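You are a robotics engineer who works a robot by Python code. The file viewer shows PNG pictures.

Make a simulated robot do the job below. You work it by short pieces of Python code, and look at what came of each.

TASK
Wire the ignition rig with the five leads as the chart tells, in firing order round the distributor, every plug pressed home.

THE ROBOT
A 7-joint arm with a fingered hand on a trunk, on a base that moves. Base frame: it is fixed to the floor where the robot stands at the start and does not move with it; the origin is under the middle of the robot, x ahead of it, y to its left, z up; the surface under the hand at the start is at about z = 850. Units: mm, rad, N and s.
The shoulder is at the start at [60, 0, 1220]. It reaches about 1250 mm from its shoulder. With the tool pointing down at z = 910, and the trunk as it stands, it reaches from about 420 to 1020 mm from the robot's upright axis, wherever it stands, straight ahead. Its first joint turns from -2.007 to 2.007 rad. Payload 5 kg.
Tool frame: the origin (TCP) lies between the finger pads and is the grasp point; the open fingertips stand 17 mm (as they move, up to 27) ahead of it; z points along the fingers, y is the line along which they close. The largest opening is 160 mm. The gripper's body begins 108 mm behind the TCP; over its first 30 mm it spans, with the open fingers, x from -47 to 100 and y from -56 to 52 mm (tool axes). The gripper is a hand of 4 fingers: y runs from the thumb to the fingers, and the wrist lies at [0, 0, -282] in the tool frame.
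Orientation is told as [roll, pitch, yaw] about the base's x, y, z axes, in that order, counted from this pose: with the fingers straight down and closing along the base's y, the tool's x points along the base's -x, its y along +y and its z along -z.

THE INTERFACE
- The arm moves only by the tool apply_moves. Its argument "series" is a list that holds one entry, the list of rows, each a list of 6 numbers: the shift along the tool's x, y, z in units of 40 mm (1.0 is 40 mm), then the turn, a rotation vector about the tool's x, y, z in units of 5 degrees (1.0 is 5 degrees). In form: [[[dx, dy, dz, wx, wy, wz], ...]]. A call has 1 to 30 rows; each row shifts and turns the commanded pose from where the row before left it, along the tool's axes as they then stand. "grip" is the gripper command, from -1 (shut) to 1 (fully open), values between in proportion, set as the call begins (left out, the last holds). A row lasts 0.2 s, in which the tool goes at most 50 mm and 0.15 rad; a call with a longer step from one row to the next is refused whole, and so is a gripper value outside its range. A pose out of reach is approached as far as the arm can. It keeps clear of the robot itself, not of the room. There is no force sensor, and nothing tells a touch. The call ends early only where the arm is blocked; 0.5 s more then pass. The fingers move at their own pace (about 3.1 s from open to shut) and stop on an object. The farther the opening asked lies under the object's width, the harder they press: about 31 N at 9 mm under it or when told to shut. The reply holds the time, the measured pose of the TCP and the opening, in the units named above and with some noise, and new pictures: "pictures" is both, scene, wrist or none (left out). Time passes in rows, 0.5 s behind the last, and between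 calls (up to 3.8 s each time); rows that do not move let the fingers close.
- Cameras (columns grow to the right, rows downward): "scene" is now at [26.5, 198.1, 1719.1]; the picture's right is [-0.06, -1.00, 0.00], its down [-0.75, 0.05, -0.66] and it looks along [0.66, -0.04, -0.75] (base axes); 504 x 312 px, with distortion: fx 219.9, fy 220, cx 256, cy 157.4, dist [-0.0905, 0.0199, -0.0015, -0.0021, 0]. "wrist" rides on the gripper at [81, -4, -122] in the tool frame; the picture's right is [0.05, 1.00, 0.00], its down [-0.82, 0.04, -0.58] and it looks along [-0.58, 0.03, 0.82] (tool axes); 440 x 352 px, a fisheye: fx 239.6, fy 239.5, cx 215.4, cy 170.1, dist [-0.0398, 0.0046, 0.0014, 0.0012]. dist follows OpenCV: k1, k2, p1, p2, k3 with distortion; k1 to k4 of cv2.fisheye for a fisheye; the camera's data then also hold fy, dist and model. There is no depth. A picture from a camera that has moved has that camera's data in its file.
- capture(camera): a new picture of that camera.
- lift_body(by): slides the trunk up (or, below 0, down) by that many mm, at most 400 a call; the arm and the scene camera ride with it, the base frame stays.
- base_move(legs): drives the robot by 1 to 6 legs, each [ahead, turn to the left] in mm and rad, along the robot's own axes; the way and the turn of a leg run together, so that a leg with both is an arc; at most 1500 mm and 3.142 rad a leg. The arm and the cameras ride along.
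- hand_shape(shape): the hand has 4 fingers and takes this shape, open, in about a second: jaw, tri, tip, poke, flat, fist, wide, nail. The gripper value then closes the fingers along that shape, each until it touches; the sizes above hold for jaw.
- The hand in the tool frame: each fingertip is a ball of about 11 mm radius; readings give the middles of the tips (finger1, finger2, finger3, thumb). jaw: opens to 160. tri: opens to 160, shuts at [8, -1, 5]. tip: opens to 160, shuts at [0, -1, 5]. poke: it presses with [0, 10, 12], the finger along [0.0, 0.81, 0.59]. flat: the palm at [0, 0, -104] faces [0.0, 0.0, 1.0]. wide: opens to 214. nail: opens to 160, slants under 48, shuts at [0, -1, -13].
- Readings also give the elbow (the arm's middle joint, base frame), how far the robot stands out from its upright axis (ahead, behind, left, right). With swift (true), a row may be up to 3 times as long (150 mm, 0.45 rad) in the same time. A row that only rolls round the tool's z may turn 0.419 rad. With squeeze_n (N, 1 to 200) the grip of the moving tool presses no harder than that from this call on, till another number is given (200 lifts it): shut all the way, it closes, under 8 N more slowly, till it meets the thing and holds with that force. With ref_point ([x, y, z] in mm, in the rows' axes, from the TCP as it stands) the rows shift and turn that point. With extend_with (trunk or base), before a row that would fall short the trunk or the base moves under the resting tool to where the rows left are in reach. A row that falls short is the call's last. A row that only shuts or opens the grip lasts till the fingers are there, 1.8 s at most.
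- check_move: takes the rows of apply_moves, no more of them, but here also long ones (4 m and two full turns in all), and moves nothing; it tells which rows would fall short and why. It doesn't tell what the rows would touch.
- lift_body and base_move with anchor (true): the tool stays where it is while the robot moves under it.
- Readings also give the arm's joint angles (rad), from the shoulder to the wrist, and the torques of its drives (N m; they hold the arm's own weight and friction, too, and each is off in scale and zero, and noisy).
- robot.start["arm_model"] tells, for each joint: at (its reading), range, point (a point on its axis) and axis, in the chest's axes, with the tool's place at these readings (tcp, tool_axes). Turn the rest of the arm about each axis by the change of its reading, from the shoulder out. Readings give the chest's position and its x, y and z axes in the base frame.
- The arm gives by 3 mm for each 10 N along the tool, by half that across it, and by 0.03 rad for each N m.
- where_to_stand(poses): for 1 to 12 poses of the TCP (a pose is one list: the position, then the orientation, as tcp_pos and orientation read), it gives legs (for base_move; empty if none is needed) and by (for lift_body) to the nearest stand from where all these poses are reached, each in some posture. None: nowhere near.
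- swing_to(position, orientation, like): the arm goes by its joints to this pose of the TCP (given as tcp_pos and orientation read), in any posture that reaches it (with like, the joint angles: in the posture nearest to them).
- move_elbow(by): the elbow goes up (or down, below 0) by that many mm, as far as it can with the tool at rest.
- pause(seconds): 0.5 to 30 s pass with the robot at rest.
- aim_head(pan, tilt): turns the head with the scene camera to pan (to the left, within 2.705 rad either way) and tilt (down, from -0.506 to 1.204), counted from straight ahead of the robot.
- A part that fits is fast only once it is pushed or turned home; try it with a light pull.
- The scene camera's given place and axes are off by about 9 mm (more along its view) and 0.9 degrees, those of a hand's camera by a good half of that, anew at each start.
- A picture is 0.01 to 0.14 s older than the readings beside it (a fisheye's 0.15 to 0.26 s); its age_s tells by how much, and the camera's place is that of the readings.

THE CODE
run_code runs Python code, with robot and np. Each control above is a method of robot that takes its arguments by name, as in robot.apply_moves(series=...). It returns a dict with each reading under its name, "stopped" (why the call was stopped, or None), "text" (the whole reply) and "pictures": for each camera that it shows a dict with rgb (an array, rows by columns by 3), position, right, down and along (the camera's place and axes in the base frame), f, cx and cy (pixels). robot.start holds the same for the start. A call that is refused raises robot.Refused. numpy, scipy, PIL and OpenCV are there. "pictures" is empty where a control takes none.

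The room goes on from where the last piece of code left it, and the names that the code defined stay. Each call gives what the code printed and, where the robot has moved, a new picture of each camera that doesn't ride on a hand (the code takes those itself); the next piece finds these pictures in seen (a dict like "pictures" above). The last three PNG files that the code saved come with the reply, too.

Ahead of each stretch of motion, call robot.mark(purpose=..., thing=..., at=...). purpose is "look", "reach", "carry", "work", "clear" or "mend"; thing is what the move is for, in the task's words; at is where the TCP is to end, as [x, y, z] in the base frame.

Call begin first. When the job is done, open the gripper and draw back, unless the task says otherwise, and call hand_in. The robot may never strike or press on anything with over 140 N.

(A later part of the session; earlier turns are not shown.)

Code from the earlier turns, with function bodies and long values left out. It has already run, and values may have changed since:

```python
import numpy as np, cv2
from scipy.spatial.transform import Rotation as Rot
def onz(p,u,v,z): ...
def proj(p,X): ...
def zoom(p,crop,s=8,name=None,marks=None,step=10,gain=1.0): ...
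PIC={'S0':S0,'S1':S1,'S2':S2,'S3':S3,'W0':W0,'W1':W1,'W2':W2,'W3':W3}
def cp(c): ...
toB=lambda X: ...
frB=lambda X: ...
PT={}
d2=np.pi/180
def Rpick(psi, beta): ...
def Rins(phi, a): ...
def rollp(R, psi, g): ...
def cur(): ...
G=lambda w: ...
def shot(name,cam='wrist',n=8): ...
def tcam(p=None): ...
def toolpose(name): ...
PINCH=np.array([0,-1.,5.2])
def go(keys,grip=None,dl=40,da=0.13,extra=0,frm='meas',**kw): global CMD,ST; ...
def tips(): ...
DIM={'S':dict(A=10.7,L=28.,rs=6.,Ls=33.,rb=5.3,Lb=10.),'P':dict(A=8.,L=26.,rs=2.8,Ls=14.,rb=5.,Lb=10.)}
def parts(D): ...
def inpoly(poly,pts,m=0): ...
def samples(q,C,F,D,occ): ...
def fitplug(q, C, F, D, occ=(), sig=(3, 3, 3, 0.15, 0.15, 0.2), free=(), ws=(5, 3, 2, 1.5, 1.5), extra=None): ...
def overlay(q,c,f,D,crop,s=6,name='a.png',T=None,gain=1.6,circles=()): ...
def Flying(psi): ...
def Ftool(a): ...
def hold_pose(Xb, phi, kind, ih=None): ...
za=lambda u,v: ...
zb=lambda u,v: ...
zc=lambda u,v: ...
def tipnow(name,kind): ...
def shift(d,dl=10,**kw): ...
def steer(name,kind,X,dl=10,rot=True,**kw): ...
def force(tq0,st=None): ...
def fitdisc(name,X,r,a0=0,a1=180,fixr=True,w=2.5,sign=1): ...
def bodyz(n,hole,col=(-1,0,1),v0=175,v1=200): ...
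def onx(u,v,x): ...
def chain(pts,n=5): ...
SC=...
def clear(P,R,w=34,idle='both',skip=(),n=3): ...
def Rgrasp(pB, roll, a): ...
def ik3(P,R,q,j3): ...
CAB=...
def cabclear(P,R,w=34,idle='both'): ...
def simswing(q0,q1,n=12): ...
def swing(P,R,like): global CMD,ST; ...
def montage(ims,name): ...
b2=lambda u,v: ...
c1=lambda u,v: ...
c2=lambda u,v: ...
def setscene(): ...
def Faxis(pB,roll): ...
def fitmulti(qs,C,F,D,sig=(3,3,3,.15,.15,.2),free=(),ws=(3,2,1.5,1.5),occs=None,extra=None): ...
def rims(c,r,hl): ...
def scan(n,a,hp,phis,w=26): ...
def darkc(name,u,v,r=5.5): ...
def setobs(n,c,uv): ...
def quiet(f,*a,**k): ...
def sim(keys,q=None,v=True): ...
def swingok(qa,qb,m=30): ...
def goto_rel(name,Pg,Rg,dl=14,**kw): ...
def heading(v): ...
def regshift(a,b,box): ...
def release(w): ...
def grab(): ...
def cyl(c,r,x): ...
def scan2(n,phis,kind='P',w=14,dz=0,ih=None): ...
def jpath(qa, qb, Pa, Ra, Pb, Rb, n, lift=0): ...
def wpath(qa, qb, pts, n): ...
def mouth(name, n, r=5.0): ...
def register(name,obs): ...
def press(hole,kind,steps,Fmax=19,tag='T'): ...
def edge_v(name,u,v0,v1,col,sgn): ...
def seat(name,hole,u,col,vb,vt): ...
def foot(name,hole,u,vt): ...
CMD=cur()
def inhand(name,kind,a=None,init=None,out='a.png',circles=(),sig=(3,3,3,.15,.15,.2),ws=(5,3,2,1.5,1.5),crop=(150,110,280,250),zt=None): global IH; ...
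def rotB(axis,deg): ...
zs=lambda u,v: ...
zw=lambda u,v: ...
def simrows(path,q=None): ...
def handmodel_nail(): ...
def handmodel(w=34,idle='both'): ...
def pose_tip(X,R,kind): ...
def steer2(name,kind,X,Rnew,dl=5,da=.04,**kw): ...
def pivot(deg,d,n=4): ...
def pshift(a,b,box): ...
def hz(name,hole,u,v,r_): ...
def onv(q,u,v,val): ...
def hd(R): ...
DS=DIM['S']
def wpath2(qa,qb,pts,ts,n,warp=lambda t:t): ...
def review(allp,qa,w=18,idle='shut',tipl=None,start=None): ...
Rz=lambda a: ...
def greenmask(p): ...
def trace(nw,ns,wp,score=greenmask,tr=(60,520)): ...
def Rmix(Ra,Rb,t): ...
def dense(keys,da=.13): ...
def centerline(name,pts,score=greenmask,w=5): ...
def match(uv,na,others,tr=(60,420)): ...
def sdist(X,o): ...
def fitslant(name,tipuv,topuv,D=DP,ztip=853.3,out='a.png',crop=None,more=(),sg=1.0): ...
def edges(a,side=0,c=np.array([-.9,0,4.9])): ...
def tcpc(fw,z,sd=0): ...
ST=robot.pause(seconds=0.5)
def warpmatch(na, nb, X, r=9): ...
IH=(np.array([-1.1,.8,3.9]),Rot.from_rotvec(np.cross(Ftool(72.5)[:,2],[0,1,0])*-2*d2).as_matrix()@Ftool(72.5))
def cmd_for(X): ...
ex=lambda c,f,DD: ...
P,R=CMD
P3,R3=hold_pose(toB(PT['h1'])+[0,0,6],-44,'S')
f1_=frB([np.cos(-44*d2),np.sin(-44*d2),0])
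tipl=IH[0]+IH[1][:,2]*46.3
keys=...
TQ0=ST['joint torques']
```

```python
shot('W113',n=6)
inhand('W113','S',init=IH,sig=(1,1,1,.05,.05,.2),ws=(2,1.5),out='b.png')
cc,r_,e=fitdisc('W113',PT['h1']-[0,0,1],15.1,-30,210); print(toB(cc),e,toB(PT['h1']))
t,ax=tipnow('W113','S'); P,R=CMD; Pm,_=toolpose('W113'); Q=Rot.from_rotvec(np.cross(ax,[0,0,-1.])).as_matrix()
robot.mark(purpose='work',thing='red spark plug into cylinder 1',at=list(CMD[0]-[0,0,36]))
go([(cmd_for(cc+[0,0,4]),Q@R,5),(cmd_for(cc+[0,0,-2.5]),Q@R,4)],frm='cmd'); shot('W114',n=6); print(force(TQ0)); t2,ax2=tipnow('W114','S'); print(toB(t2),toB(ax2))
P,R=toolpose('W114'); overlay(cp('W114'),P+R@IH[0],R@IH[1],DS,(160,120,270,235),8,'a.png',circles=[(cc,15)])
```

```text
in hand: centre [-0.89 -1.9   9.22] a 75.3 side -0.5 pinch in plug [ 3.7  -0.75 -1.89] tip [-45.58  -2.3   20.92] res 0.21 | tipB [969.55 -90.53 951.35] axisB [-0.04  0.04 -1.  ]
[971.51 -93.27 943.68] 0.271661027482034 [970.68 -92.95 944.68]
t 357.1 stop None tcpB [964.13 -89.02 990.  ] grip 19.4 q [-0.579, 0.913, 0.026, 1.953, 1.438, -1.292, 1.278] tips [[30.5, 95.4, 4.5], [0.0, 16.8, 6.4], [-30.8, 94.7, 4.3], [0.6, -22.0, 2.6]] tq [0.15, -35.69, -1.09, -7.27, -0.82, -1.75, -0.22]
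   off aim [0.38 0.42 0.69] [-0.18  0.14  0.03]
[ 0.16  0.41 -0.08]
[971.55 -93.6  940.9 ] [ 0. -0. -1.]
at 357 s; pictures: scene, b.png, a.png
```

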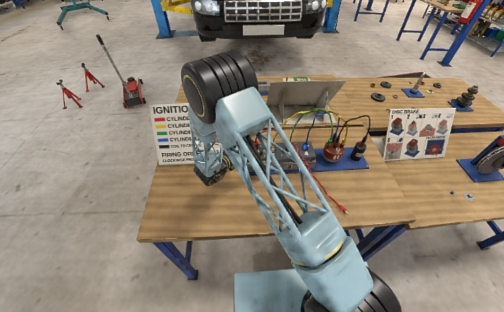

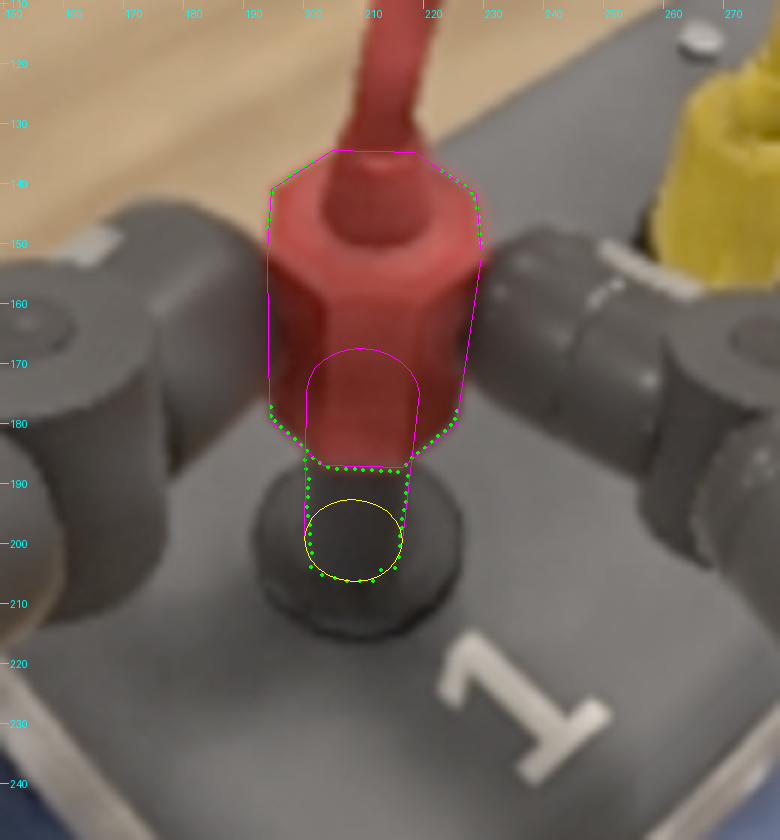

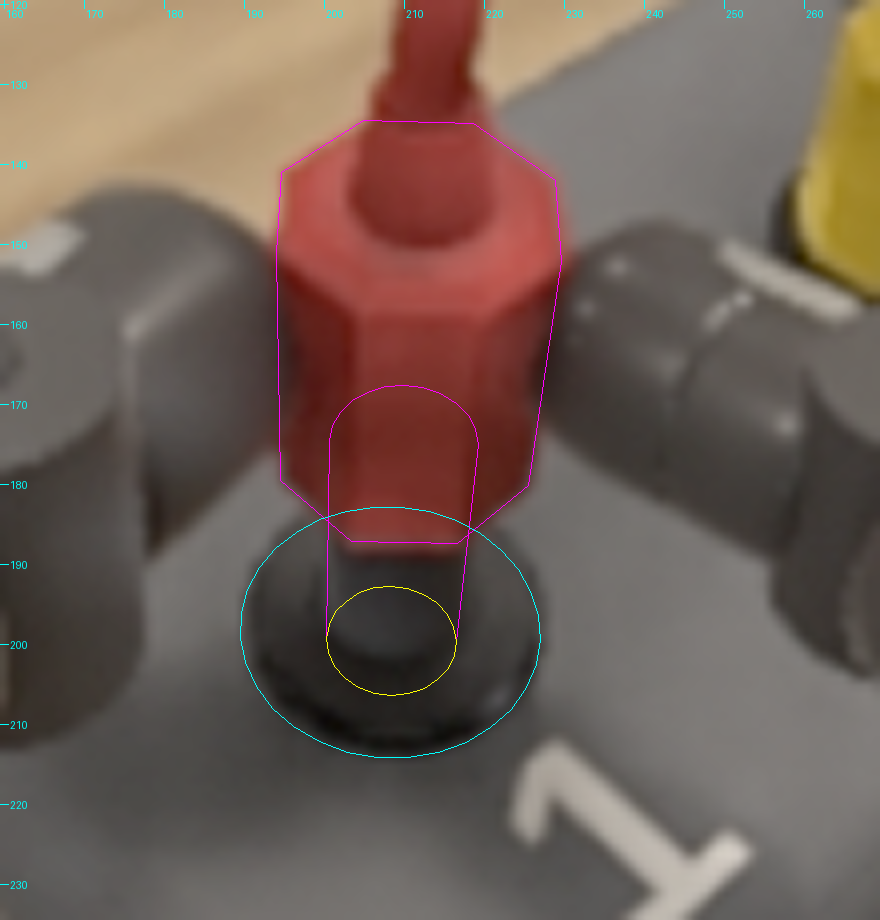

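```python
TQ0=ST['joint torques']
n=press('h1','S',[9,8,8,5,4,2.5,2],Fmax=19)
shot('W115',n=12); print(force(TQ0), toB(cur()[0]), toB(CMD[0]),ST['grip_width'])
bodyz('W115','h1',col=(2,-1,-1),v0=180,v1=196)
zoom(cp('W115'),(150,110,330,240),5.5,'a.png',gain=1.6)
```

```text
0 cmd 980.3 depth 11.2 F [ 0.1  -0.1   2.91] None
1 cmd 972.3 depth 16.0 F [ 0.91  1.06 14.16] None
2 cmd 964.3 depth 23.0 F [ 0.    1.04 13.11] None
3 cmd 959.3 depth 28.5 F [ 0.34  1.89 13.15] None
4 cmd 955.3 depth 29.3 F [ 0.85  2.47 21.72] None
[ 0.85  2.47 21.72] [962.53 -89.18 964.8 ] [963.76 -89.44 955.31] 19.7
W115 187.85 body bottom over rim 2.19 disc [971.12 -93.89 943.68] 0.22
at 361 s; pictures: scene, a.png
```

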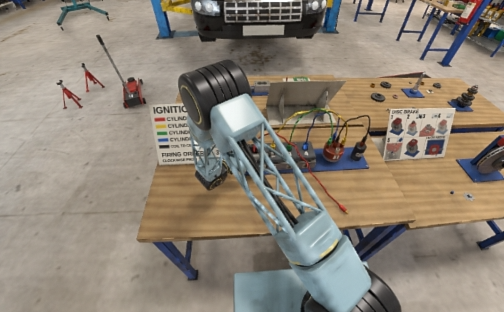

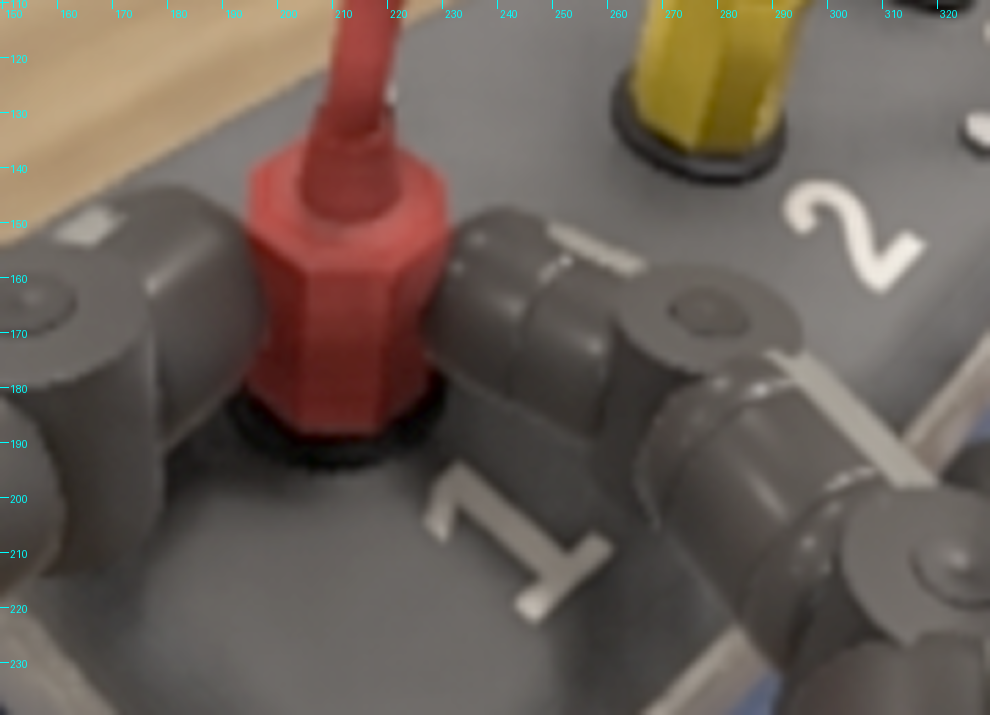

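```python
robot.mark(purpose='work',thing='light pull on the red spark plug',at=list(CMD[0]+[0,0,13]))
quiet(shift,[0,0,13.5],dl=7); shot('W116',n=10); print(force(TQ0), toB(cur()[0]), toB(CMD[0]))
bodyz('W116','h1',col=(2,-1,-1),v0=180,v1=196)
shot('S116','scene',n=12); zoom(cp('S116'),(250,100,390,235),7,'a.png',gain=1.1); zoom(cp('S116'),(322,190,357,222),25,'b.png',step=2); zoom(cp('W116'),(0,0,440,352),2.2,'c.png',gain=1.3)
```

```text
[ 1.05  1.76 -9.81] [963.68 -88.82 966.2 ] [963.76 -89.44 968.81]
W116 188.37 body bottom over rim 2.15 disc [971.55 -94.19 943.68] 0.53
at 362 s; pictures: scene, a.png, b.png, c.png
```

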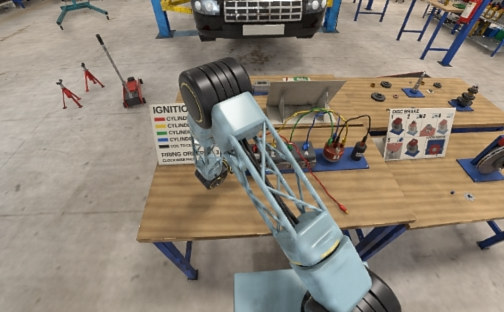

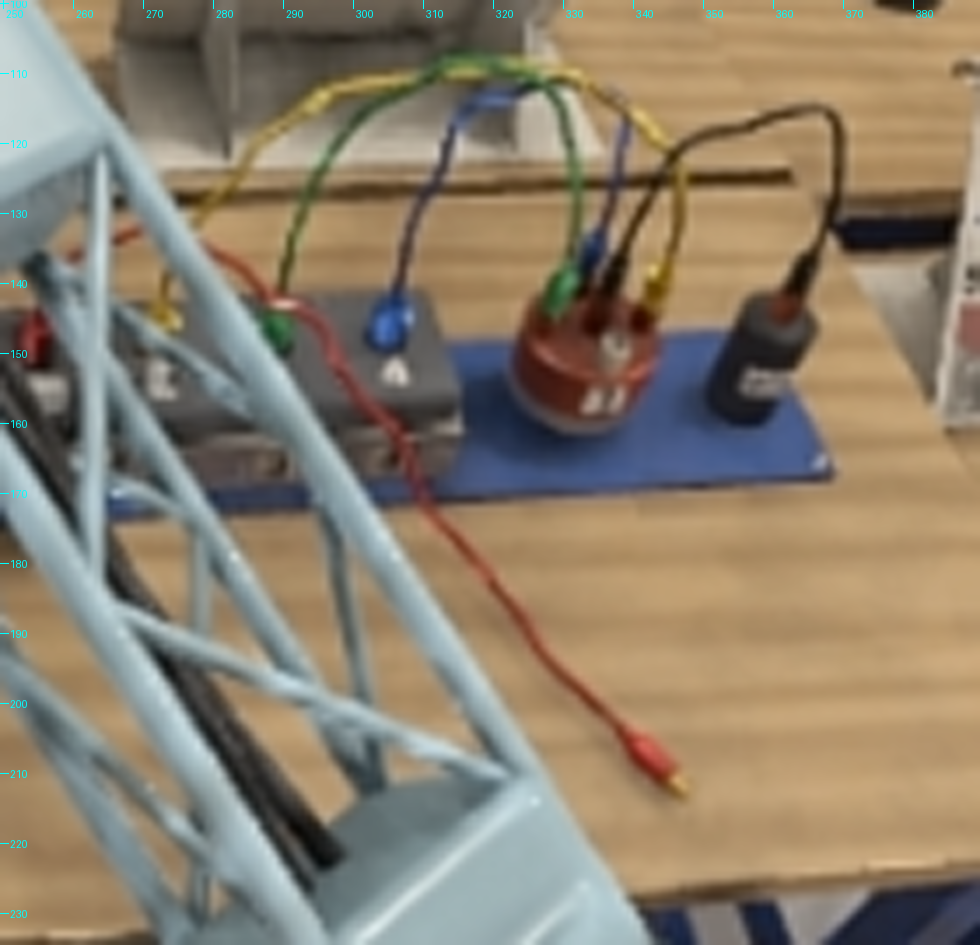

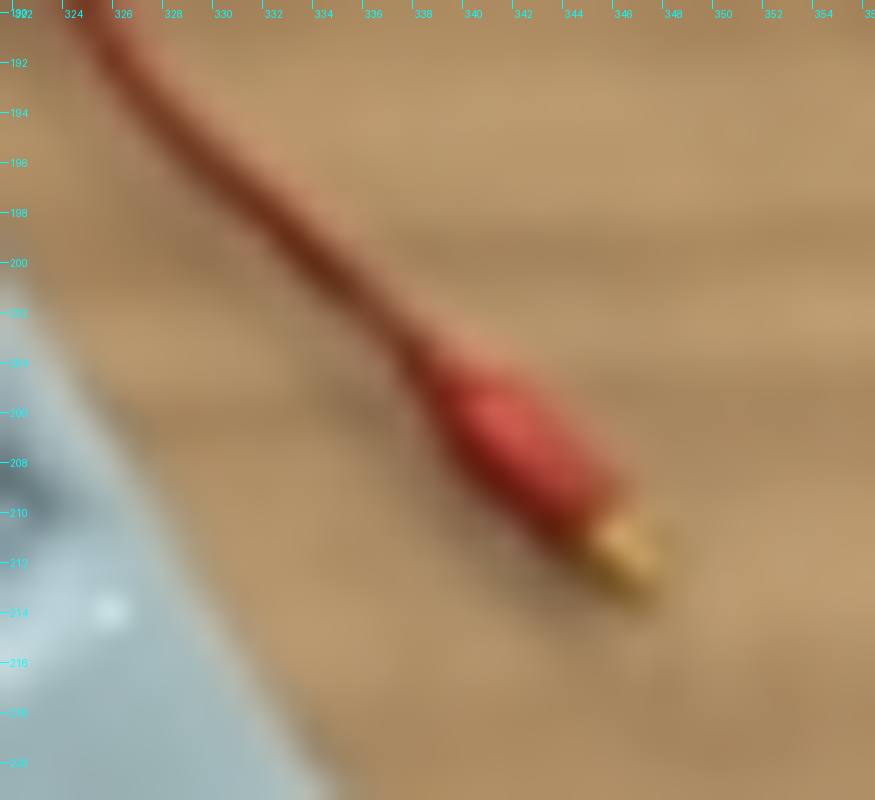

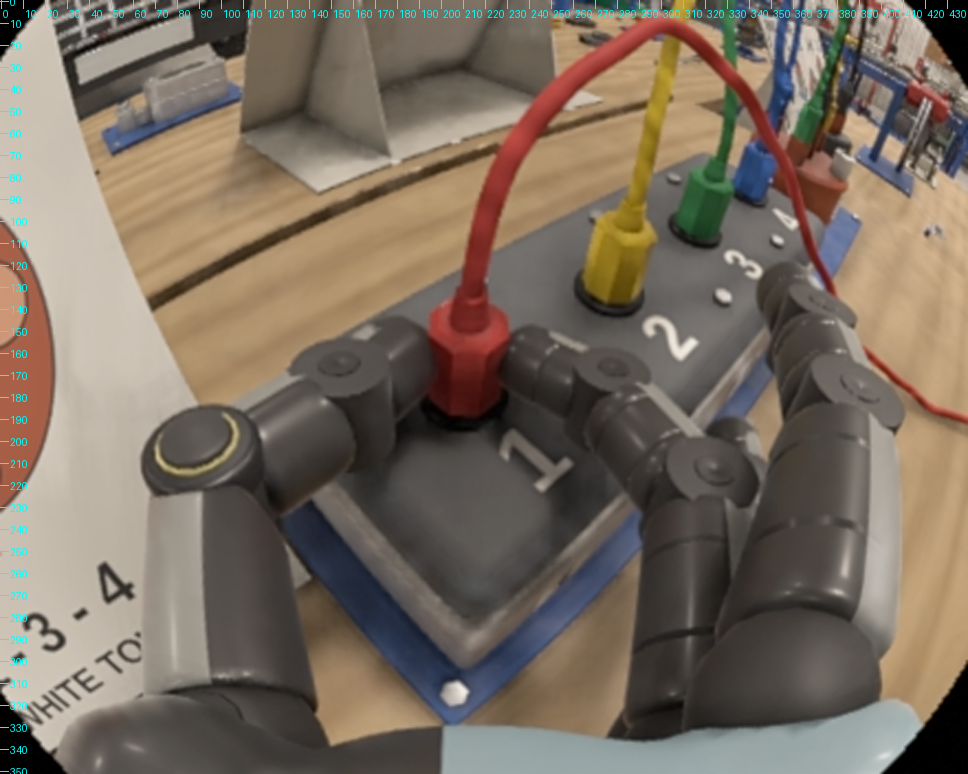

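```python
s=cp('S116')
for z in (858.7,862): print(toB(onz(s,342.2,207.4,z)))
tp=onz(s,347.4,212.6,856); print('tip',toB(tp))
redmask=lambda p:(lambda im:im[:,:,0]-1.5*im[:,:,1])(p['rgb'].astype(float))
cs=centerline('S116',[(258,137),(268,132.5),(279,135),(287,141),(294,145),(299,154),(306,162),(310,171),(318,180),(326,192),(337,202)],score=redmask,w=2.5)
cw=centerline('W116',[(215,120),(222,90),(240,57),(270,30),(300,10),(325,28),(345,52),(362,90),(375,125)],score=redmask,w=7)
RC=[]
for uv in list(cw[::7])+[(395,160),(408,174),(422,186),(437,190)]:
    X,es=match(uv,'W116',[('S116',cs,1)],tr=(110,600)); print(np.round(uv),toB(X).round(),es); RC.append(toB(X))
```

```text
[ 683.3  -456.92  858.7 ]
[ 681.65 -455.31  862.  ]
tip [ 657.84 -473.44  856.  ]
[216. 120.] [1225. -357.  708.] [0.2]
[220.  99.] [1136. -272.  853.] [0.0]
[227.  79.] [1068. -209.  944.] [0.1]
[238.  60.] [1001. -144. 1011.] [0.1]
[252.  43.] [ 977. -126. 1036.] [0.0]
[269.  29.] [ 964. -121. 1049.] [0.0]
[287.  17.] [ 955. -119. 1059.] [0.2]
[306.  12.] [ 958. -145. 1061.] [0.1]
[323.  25.] [ 968. -200. 1046.] [0.0]
[338.  41.] [ 958. -217. 1035.] [0.1]
[349.  61.] [ 949. -238. 1017.] [0.0]
[359.  81.] [ 939. -275.  992.] [0.2]
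[365. 102.] [ 924. -289.  967.] [0.2]
[373. 122.] [ 905. -320.  936.] [0.1]
[395 160] [ 844. -361.  887.] [0.1]
[408 174] [ 804. -392.  866.] [0.1]
[422 186] [ 761. -413.  855.] [0.0]
[437 190] [ 728. -423.  866.] [0.1]
at 362 s; pictures: none, as the robot has not moved
```

```python
SC['p1']=('cyl',(970.7,-93,11.8,987))
Rc=np.array([(970.7,-93,987),(970,-100,1030),(964,-135,1058),(964,-195,1046),(949,-238,1017),(924,-289,967),(895,-325,925),(844,-361,887),(804,-392,866),(761,-413,860),(700,-443,861)],float)
Rc=np.concatenate([np.linspace(Rc[i],Rc[i+1],4,endpoint=False) for i in range(len(Rc)-1)]); CAB['red']=np.c_[Rc,np.full(len(Rc),3.5)]
CP=frB([682.3,-456,860]); psi=-146
P,R=CMD; k1=(P-f1_*20+[0,0,6],R,11); k2=(P-f1_*60+frB([-12,0,28]),R,25)
qa=review(dense([k1,k2]),np.array(ST['joint angles']),w=31,idle='open')
Rp=Rpick(psi,8); Ppre=CP+[0,0,4]-Rp@PINCH-Rp[:,2]*68
qb,e=ik3(Ppre,Rp,[.4,.6,0,2.2,.2,.5,.4],0); print(qb,e)
path=wpath2(qa,qb,[k2[0],frB([835,-140,1015]),frB([755,-310,985]),Ppre],[0,.3,.65,1],18); path[-1]=(Ppre,Rp,50)
review(path,qa,w=31,idle='open',start=k2);
```

```text
[957. -82. 972.] (-44, 75) 10 0.0 [-0.6   0.94  0.02  1.95  1.45 -1.29  1.3   0.  ] (4.3, 'thtip', 'p1') (16.9, 'thtip', 'red') 
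[949. -76. 975.] (-44, 75) 10 0.0 [-0.61  0.93  0.03  1.96  1.46 -1.3   1.3   0.  ] (10.1, 'thtip', 'p1') (20.9, 'thtip', 'red') 
[936. -66. 982.] (-44, 75) 18 0.0 [-0.63  0.91  0.04  1.98  1.48 -1.32  1.3   0.  ] (21.1, 'thtip', 'p1') (29.8, 'thtip', 'red') 
[922. -57. 989.] (-44, 75) 18 0.0 [-0.65  0.9   0.05  2.    1.5  -1.33  1.3   0.  ] (32.0, 'thtip', 'block') (43.0, 'thtip', 'red') 
[909. -48. 997.] (-44, 75) 18 0.0 [-0.66  0.88  0.06  2.01  1.53 -1.35  1.3   0.  ] (41.5, 'thtip', 'block') (58.3, 'thtip', 'red') 
[ 0.42  0.51  0.    2.27 -0.28  0.44  0.81] 1.5689446353768557e-05
[ 895.  -62. 1002.] (-39, 71) 21 0.149 [-0.64  0.8   0.07  2.14  1.42 -1.25  1.28  0.  ] (41.9, 'thtip', 'block') (59.8, 'thtip', 'red') 
[ 881.  -77. 1007.] (-34, 67) 21 0.136 [-0.6   0.72  0.07  2.24  1.32 -1.16  1.25  0.  ] (47.1, 'thtip', 'block') (65.4, 'thtip', 'red') 
[ 868.  -93. 1011.] (-30, 62) 22 0.124 [-0.55  0.65  0.07  2.33  1.22 -1.06  1.22  0.  ] (55.8, 'thtip', 'block') (75.0, 'thtip', 'red') 
[ 854. -111. 1014.] (-27, 57) 23 0.113 [-0.5   0.58  0.07  2.41  1.13 -0.96  1.19  0.  ] (66.3, 'thtip', 'block') (87.6, 'thtip', 'red') 
[ 840. -131. 1015.] (-24, 53) 24 0.103 [-0.44  0.51  0.06  2.47  1.03 -0.86  1.16  0.  ] (77.3, 'thtip', 'block') (103.2, 'thtip', 'red') 
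[ 827. -154. 1014.] (-22, 49) 27 0.094 [-0.38  0.46  0.04  2.52  0.93 -0.75  1.14  0.  ] (88.3, 'thtip', 'block') (120.4, 'thtip', 'red') 
[ 814. -179. 1012.] (-20, 44) 29 0.087 [-0.3   0.41  0.03  2.55  0.82 -0.65  1.12  0.  ] (99.0, 'thtip', 'block') (123.5, 'f2tip', 'red') 
[ 800. -207. 1008.] (-18, 40) 30 0.082 [-0.23  0.37  0.01  2.57  0.71 -0.55  1.1   0.02] (109.7, 'thtip', 'block') (125.5, 'f2tip', 'red') 
[ 788. -235. 1003.] (-18, 36) 31 0.08 [-0.14  0.35 -0.01  2.57  0.6  -0.44  1.08  0.05] (120.5, 'thtip', 'block') (127.0, 'f2tip', 'red') 
[ 775. -263.  997.] (-17, 32) 32 0.08 [-0.05  0.33 -0.02  2.57  0.49 -0.34  1.07  0.05] (125.4, 'thtip', 'table') (126.0, 'f2tip', 'red') 
[ 763. -291.  990.] (-16, 28) 31 0.082 [ 0.05  0.33 -0.02  2.57  0.37 -0.25  1.06  0.01] (118.7, 'thtip', 'table') (120.3, 'f2tip', 'red') 
[ 752. -318.  983.] (-15, 23) 30 0.087 [ 0.15  0.33 -0.01  2.55  0.26 -0.15  1.04  0.  ] (111.6, 'thtip', 'table') (115.4, 'f2tip', 'red') 
[ 741. -343.  975.] (-15, 19) 28 0.094 [ 0.24  0.35  0.01  2.52  0.17 -0.05  1.    0.  ] (104.4, 'thtip', 'table') (107.6, 'f2tip', 'red') 
[ 730. -366.  968.] (-15, 14) 27 0.103 [0.32 0.37 0.02 2.48 0.1  0.04 0.95 0.  ] (97.1, 'thtip', 'table') (95.7, 'f2tip', 'red') 
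[ 720. -388.  960.] (-18, 10) 26 0.114 [0.36 0.4  0.01 2.43 0.03 0.14 0.88 0.  ] (89.9, 'thtip', 'table') (83.9, 'f2tip', 'red') 
[ 710. -410.  952.] (-33, 5) 25 0.125 [ 0.37  0.43 -0.02  2.38 -0.03  0.24  0.82  0.  ] (82.7, 'thtip', 'table') (74.0, 'f2tip', 'red') 
[ 701. -431.  944.] (-107, 3) 24 0.136 [ 0.37  0.47 -0.05  2.33 -0.11  0.34  0.77  0.  ] (75.7, 'thtip', 'table') (67.0, 'f2tip', 'red') 
[ 691. -451.  936.] (-146, 8) 24 0.147 [ 0.35  0.51 -0.08  2.27 -0.18  0.43  0.72  0.  ] (69.0, 'thtip', 'table') (65.8, 'f2tip', 'red')
at 362 s; pictures: none, as the robot has not moved
```

```python
path=wpath2(qa,qb,[k2[0],frB([852,-140,1012]),frB([785,-310,983]),Ppre],[0,.3,.65,1],19); path[-1]=(Ppre,Rp,50)
Q=simrows(path,qa); print(Q[:,3].max(),Q[:,7].max(),min(cabclear(k[0],k[1],31,'open')[0] for k in path),min(clear(k[0],k[1],31,'open',n=1)[0][0] for k in path))
assert Q[:,7].max()<.01
robot.mark(purpose='clear',thing='red spark plug in cylinder 1',at=list(k2[0]))
release(32)
if ST['fingertips'][0][1]<110: go([],extra=1,frm='cmd')
go([k1,k2],frm='cmd'); shot('W117')
robot.mark(purpose='reach',thing='pin plug of the red lead',at=list(CP+[0,0,8]))
go(path,grip=G(27),frm='cmd',da=.149); shot('W118',n=12); shot('S118','scene')
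zoom(cp('W118'),(130,50,300,220),6,'a.png',gain=1.2,marks=proj(cp('W118'),CP)); zoom(cp('W117'),(60,0,440,260),3,'b.png',gain=1.4)
```

```text
2.5297268221278495 6.76528293272536e-05 57.4 41.3
t 363.6 stop None tcpB [963.32 -88.88 969.5 ] grip 31.7 q [-0.592, 0.949, 0.012, 1.939, 1.436, -1.286, 1.302] tips [[30.0, 121.2, -12.9], [0.1, 25.4, 5.2], [-30.0, 123.9, -14.5], [-0.6, -28.8, 4.1]] tq [0.06, -35.19, -0.94, -6.66, -0.55, -1.7, -0.29]
   off aim [-0.43  0.57  0.69] [-0.24  0.14  0.03]
t 365.1 stop None tcpB [908.42 -48.59 996.7 ] grip 31.4 q [-0.661, 0.885, 0.065, 2.009, 1.525, -1.351, 1.302] tips [[30.1, 120.9, -12.4], [0.1, 25.4, 5.2], [-30.2, 116.0, -9.0], [-0.6, -28.8, 4.1]] tq [0.07, -33.91, -0.55, -6.5, -0.54, -1.77, -0.23]
   off aim [-0.17 -0.83 -0.11] [-0.07  0.09  0.02]
t 369.4 stop None tcpB [ 691.29 -452.23  938.4 ] grip 26.3 q [0.302, 0.517, -0.141, 2.272, -0.108, 0.431, 0.646] tips [[29.9, 120.1, -9.7], [0.0, 23.9, 5.5], [-29.4, 124.6, -14.2], [0.1, -25.5, 4.1]] tq [-0.27, -26.15, -0.08, -8.24, -0.23, 0.36, -0.1]
   off aim [-0.02 -1.1   1.91] [-0.01  0.38 -0.07]
at 369 s; pictures: scene, a.png, b.png
```

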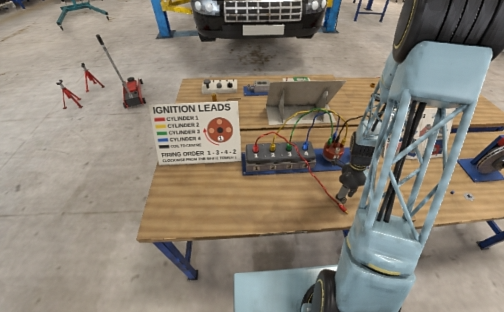

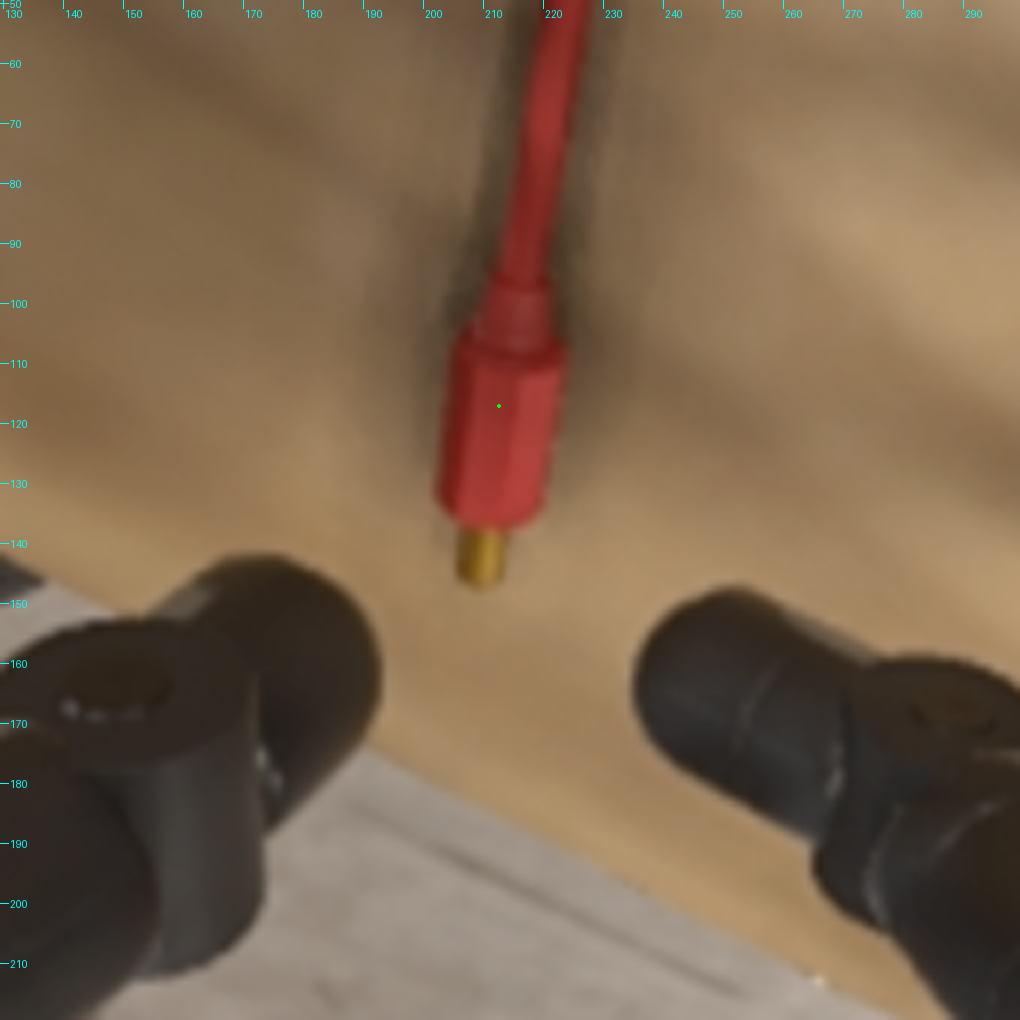

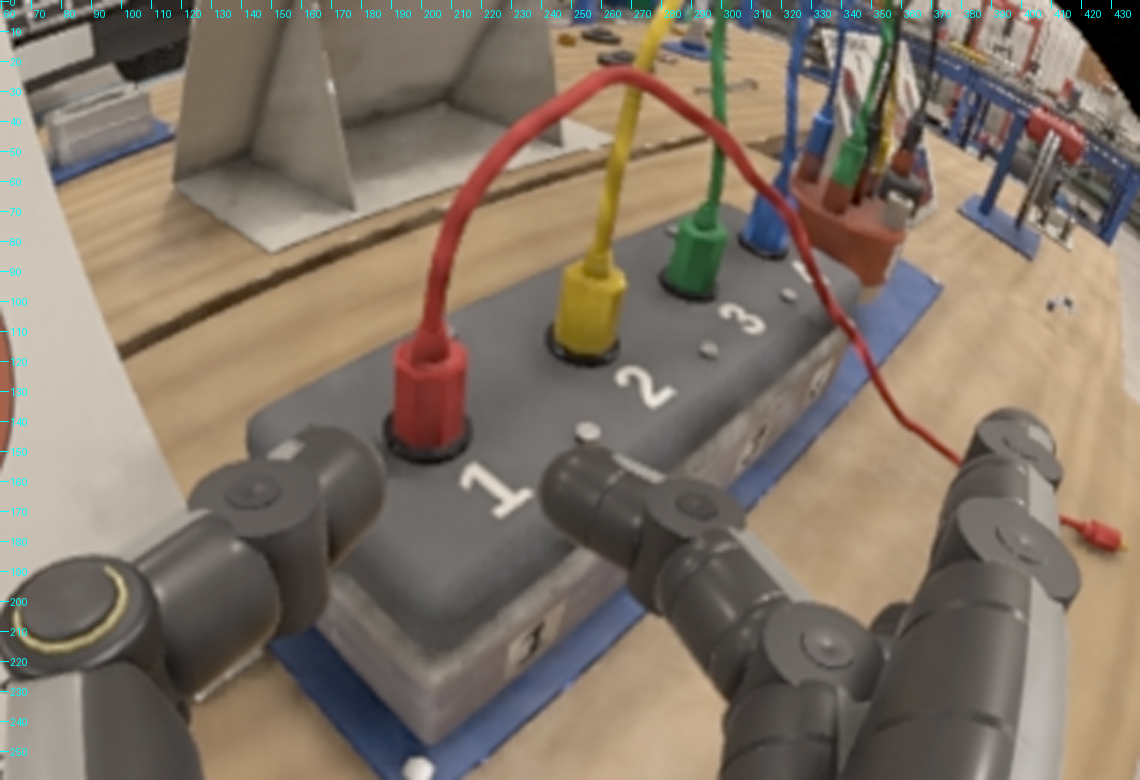

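```python
C0=onz(cp('W118'),212.7,120,859.5)
def low(c,f,D): 
    V=np.concatenate([parts(D)['body'],parts(D)['shaft']]); return (c+V@f.T)[:,2].min()
for D_ in (DIM['Pk'],DIM['P']):
  for sl in (0,8):
    for r0 in (0,22):
        ex=lambda c,f,DD:np.array([(low(c,f,DD)-850.7)/1.0])
        c,f,DD,T,e=fitmulti([cp('W118')],C0,Faxis([np.cos(-149*d2),np.sin(-149*d2),-np.tan(sl*d2)],r0),D_,extra=ex); z=toB(f[:,2])
        print(D_['A'],sl,r0,toB(c),'head',round(np.degrees(np.arctan2(z[1],z[0])),1),'slant',round(np.degrees(np.arcsin(-z[2])),1),'roll',round(np.degrees(np.arcsin(f[2,1])),1),'low',round(low(c,f,D_),1),round(e,3))
overlay(cp('W118'),c,f,D_,(185,85,245,155),12,'a.png',T[0])
```

```text
8.0 0 0 [ 681.65 -456.66  863.72] head -149.5 slant 1.2 roll -2.0 low 855.3 0.108
8.0 0 22 [ 679.45 -458.24  859.71] head -149.6 slant -0.6 roll -16.3 low 851.0 0.096
8.0 8 0 [ 681.55 -456.74  863.57] head -149.6 slant 1.3 roll -2.5 low 855.1 0.121
8.0 8 22 [ 679.42 -458.27  859.68] head -149.7 slant -0.3 roll -17.0 low 851.0 0.1
8.4 0 0 [ 679.42 -458.17  859.36] head -149.5 slant -1.7 roll -1.1 low 850.5 0.103
8.4 0 22 [ 679.49 -458.26  859.46] head -149.8 slant -1.5 roll -4.1 low 850.5 0.114
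8.4 8 0 [ 679.37 -458.19  859.33] head -149.5 slant -1.6 roll -1.1 low 850.5 0.099
8.4 8 22 [ 679.48 -458.33  859.47] head -149.9 slant -1.2 roll -5.3 low 850.5 0.105
at 369 s; pictures: a.png
```

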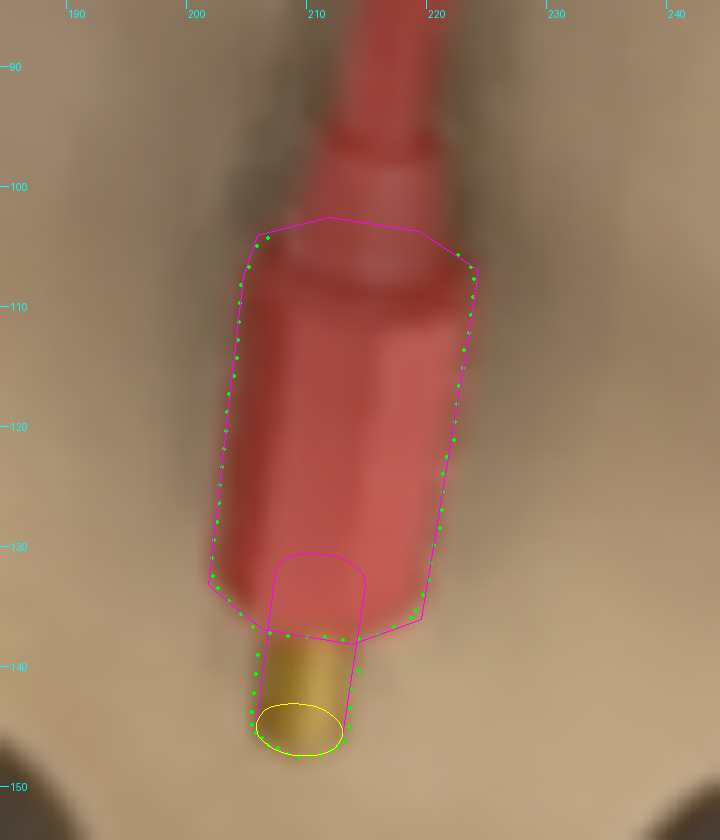

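```python
CP=frB([679.45,-458.25,859.5]); psi=-149.6; FP=Faxis([np.cos(psi*d2),np.sin(psi*d2),0],0)
Rp=rollp(Rpick(psi,5),psi,1.0); NP=np.array([0,-1,-12.8])
Pp=CP-FP[:,2]*1.5; Pp[2]=862.6; Pp=Pp-Rp@NP; print(toB(Pp))
robot.mark(purpose='reach',thing='pin plug of the red lead',at=list(Pp))
ST=robot.hand_shape(shape='nail'); NAIL=True
goto_rel('W118',Pp+[0,0,32],Rp,dl=5,grip=G(27),extra=1)
if ST['grip_width']>31: go([],extra=1,frm='cmd')
shot('W119',n=10); overlay(cp('W119'),CP,FP,DIM['P'],(130,80,300,230),6,'a.png')
```

```text
[ 680.4  -459.11  849.87]
t 373.4 stop None tcpB [ 680.49 -459.65  881.5 ] grip 27.6 q [0.354, 0.623, -0.124, 2.299, -0.063, 0.258, 0.649] tips [[30.2, 119.0, -9.0], [0.1, 21.1, -13.1], [-29.4, 124.6, -14.2], [0.7, -28.8, -15.3]] tq [-0.52, -27.89, -0.37, -5.48, -0.24, 0.18, -0.04]
   off aim [ 0.48 -1.43  1.72] [-0.03 -0.06  0.09]
at 373 s; pictures: scene, a.png
```

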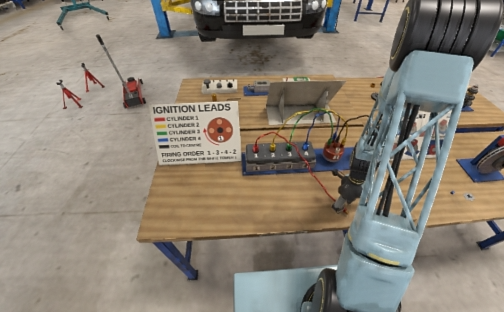

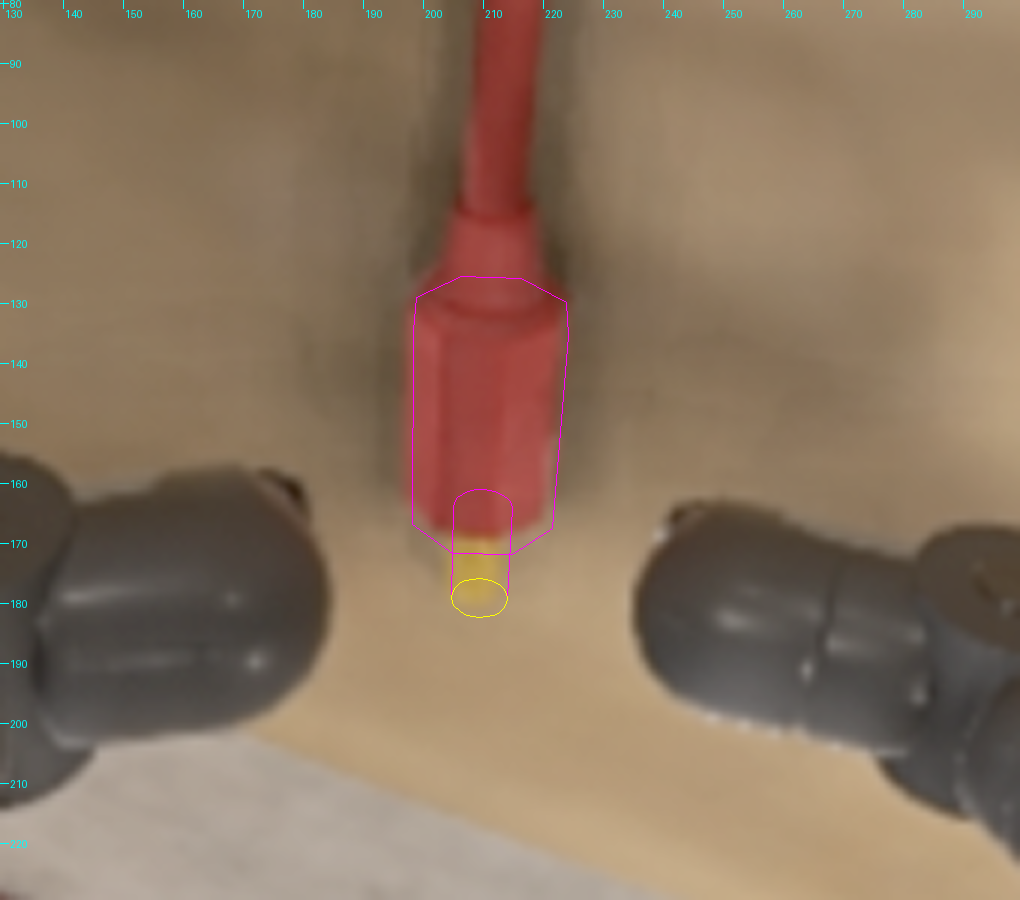

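```python
F0=Faxis([np.cos(psi*d2),np.sin(psi*d2),0],10)
for r0 in (-11,11):
    c,f,DD,T,e=fitmulti([cp('W118'),cp('W119')],CP,Faxis([np.cos(psi*d2),np.sin(psi*d2),0],r0),DIM['Pk'],ws=(4,3,2,1.5)); print(toB(c),toB(f[:,2]),e)
ex=lambda c,f,DD:np.array([(c[2]-858.8)/.7,f[2,2]/.02])
c,f,DD,T,e=fitmulti([cp('W119')],CP,F0,DIM['Pk'],ws=(4,3,2,1.5),extra=ex); print('single',toB(c),toB(f[:,2]),e); CP,FP=c,f
Pp=CP-FP[:,2]*1.5; Pp[2]=861.3; Pp=Pp-Rp@np.array([0,-2.2,-12.8]); TQ0=ST['joint torques']
goto_rel('W119',Pp,Rp,dl=11); shot('W120',n=10); print(force(TQ0))
P,R=toolpose('W120'); q=tcam(); q['rgb']=PIC['W120']['rgb']
c,f,DD,T,e=fitmulti([q],R.T@(CP-P),R.T@FP,DIM['Pk'],sig=(2,2,1.2,.05,.05,.2),ws=(4,3,2,1.5)); print('in tool',c,f[:,2],e)
overlay(q,c,f,DIM['Pk'],(150,110,280,240),7,'a.png',T[0])
```

```text
[ 679.21 -457.92  857.44] [-0.86 -0.51  0.01] 0.31164840716779285
[ 679.78 -457.61  858.04] [-0.86 -0.51  0.01] 0.3008185746051574
single [ 680.86 -456.76  859.34] [-0.86 -0.5  -0.03] 0.1854117038463891
t 374.5 stop None tcpB [ 682.42 -457.56  849.5 ] grip 27.5 q [0.368, 0.696, -0.108, 2.283, -0.058, 0.204, 0.639] tips [[30.0, 125.1, -14.8], [-0.4, 23.5, -11.6], [-30.0, 122.8, -14.0], [0.0, -26.5, -13.5]] tq [0.35, -27.79, -0.61, -5.2, -0.19, 0.25, -0.16]
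   off aim [ 0.96 -0.31  2.28] [ 0.05 -0.13 -0.17]
[0.58 0.54 0.14]
in tool [  0.39  -1.76 -12.65] [-0.99 -0.01  0.14] 0.1089417629855207
at 374 s; pictures: scene, a.png
```

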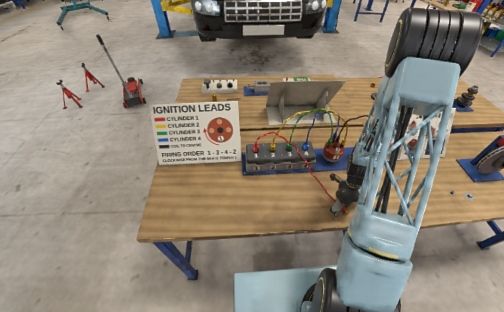

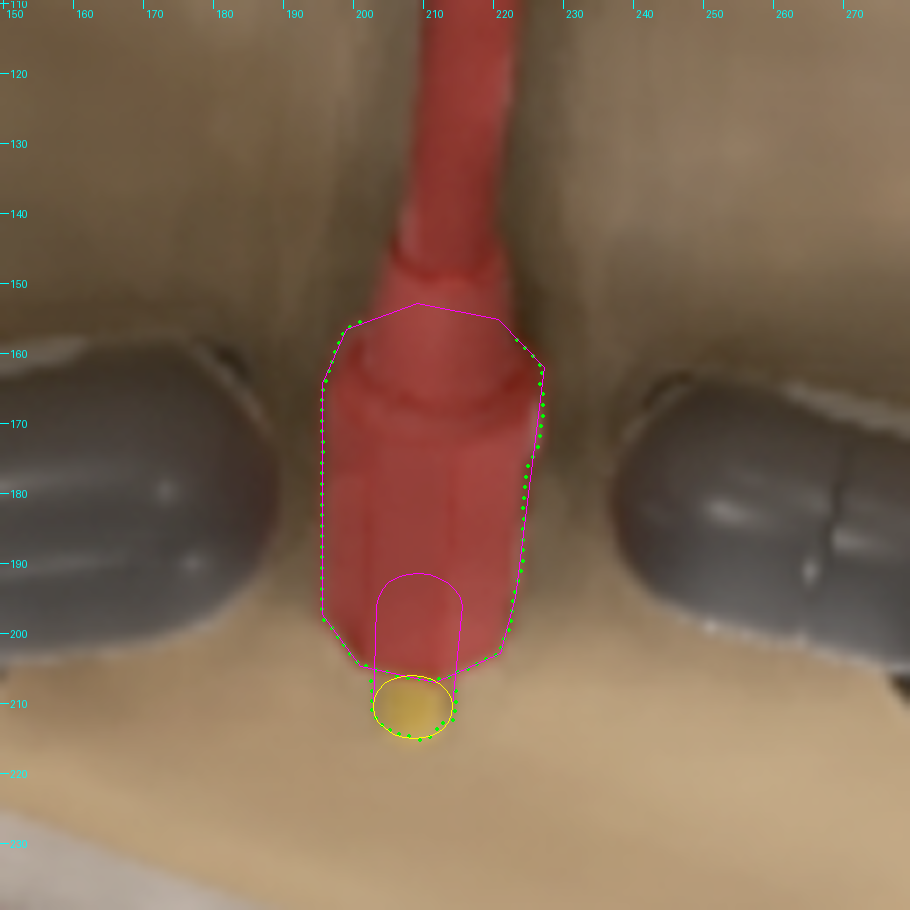

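```python
quiet(shift,[0,0,-2.6],dl=5); F=force(TQ0); print(F,toB(cur()[0]))
if F[2]<2: quiet(shift,[0,0,-1.8],dl=5); F=force(TQ0); print(F,toB(cur()[0]))
go([],grip=-1,extra=2,frm='cmd',squeeze_n=5)
if ST['grip_width']>18: go([],extra=2,frm='cmd')
shot('W121',n=5); zoom(cp('W121'),(150,110,280,240),7,'b.png',gain=1.5)
robot.mark(purpose='carry',thing='red lead plug to the white distributor tower',at=list(PT['t1']+[0,0,35]))
P,R=CMD; go([(P+[0,0,16],R,8)],frm='cmd',squeeze_n=12)
go([(P+[0,0,40],R,8)],frm='cmd',squeeze_n=200); shot('W122',n=6)
inhand('W122','P',init=(np.array([-2.5,-1.8,-9.5]),Ftool(85)),zt=-12.5,sig=(1.5,1.5,1.5,.1,.1,.3),ws=(4,3,2,1.5,1.5))
```

```text
[ 0.44 -0.12  2.43] [ 682.41 -457.34  849.4 ]
t 375.8 stop None tcpB [ 682.5  -457.38  849.3 ] grip 15.6 q [0.372, 0.696, -0.106, 2.283, -0.058, 0.202, 0.637] tips [[30.0, 125.1, -14.8], [0.3, 16.2, -11.9], [-29.5, 122.5, -12.3], [-0.3, -20.2, -14.9]] tq [-0.83, -25.89, -0.94, -4.75, -0.11, 0.25, -0.11]
   off aim [ 1.04 -0.13  4.68] [ 0.05 -0.02 -0.17]
t 376.7 stop None tcpB [ 680.57 -458.26  862.1 ] grip 11.3 q [0.367, 0.667, -0.112, 2.293, -0.058, 0.22, 0.635] tips [[29.9, 106.5, -2.3], [-0.5, 15.1, -11.4], [-29.9, 106.5, -0.6], [-0.1, -20.2, -13.9]] tq [0.24, -28.35, -0.44, -5.34, -0.1, 0.32, -0.21]
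   off aim [-0.89 -1.01  1.48] [-0.01 -0.19 -0.17]
t 377.8 stop None tcpB [ 681.25 -458.46  887.5 ] grip 10.2 q [0.384, 0.609, -0.094, 2.3, -0.103, 0.269, 0.674] tips [[29.8, 95.2, 4.2], [-1.0, 13.7, -11.7], [-30.2, 95.2, 3.7], [-0.3, -18.6, -15.1]] tq [-0.44, -27.78, -1.41, -6.22, -0.31, 0.48, -0.23]
   off aim [-0.21 -1.21  2.88] [-0.12 -0.19 -0.17]
in hand: centre [-4.21 -0.69 -6.79] a 87.5 side -1.4 pinch in plug [ 5.53 -0.19 -4.44] tip [-32.92  -1.38  -5.53] res 0.09 | tipB [ 652.98 -474.4   894.79] axisB [-0.87 -0.49  0.04]
at 378 s; pictures: scene, b.png, a.png
```

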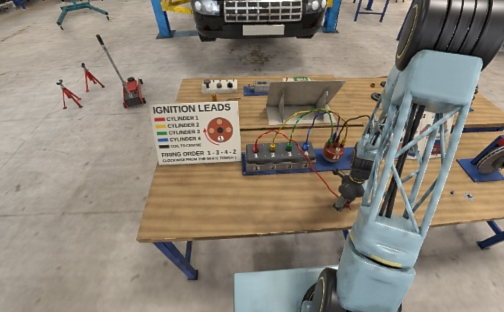

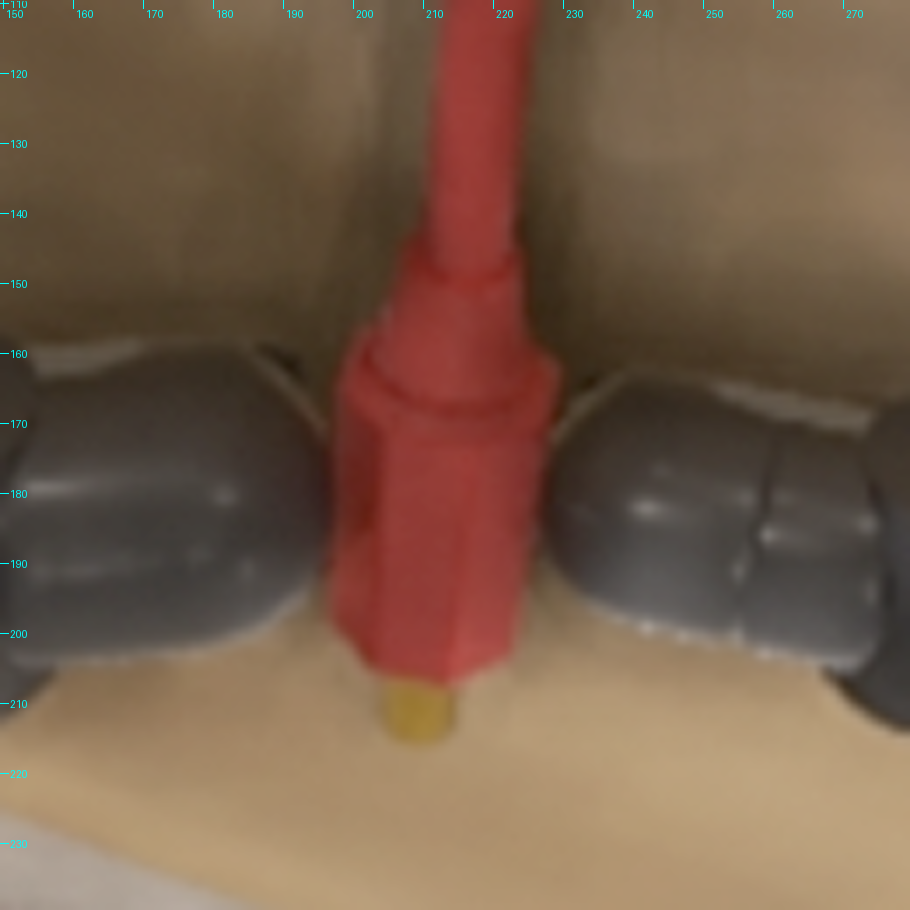

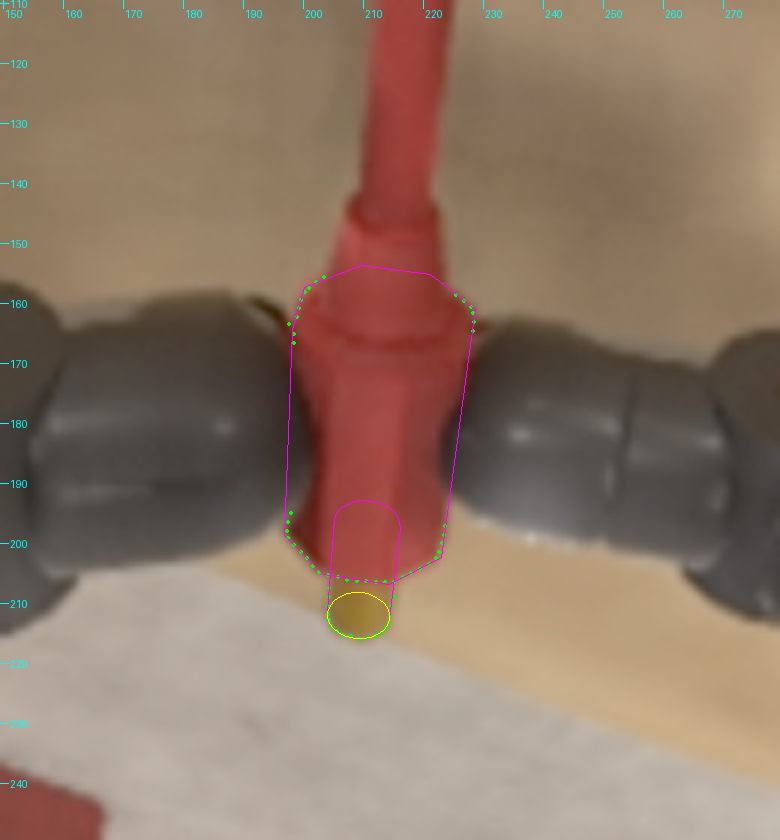

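```python
shot('W123'); zoom(PIC['W123'],(0,0,440,352),2,'a.png',step=40,gain=1.4)
zoom(PIC['W123'],(160,110,280,230),7,'b.png',gain=1.6)
shot('S123','scene'); zoom(PIC['S123'],(0,0,504,312),2,'c.png',step=40)
print(ST['grip_width'],ST['joint angles'],toB(cur()[0]),toB(CMD[0]))
```

```text
10.2 [0.384, 0.609, -0.094, 2.3, -0.103, 0.269, 0.674] [ 681.25 -458.46  887.5 ] [ 681.46 -457.25  884.62]
at 378 s; pictures: a.png, b.png, c.png
```

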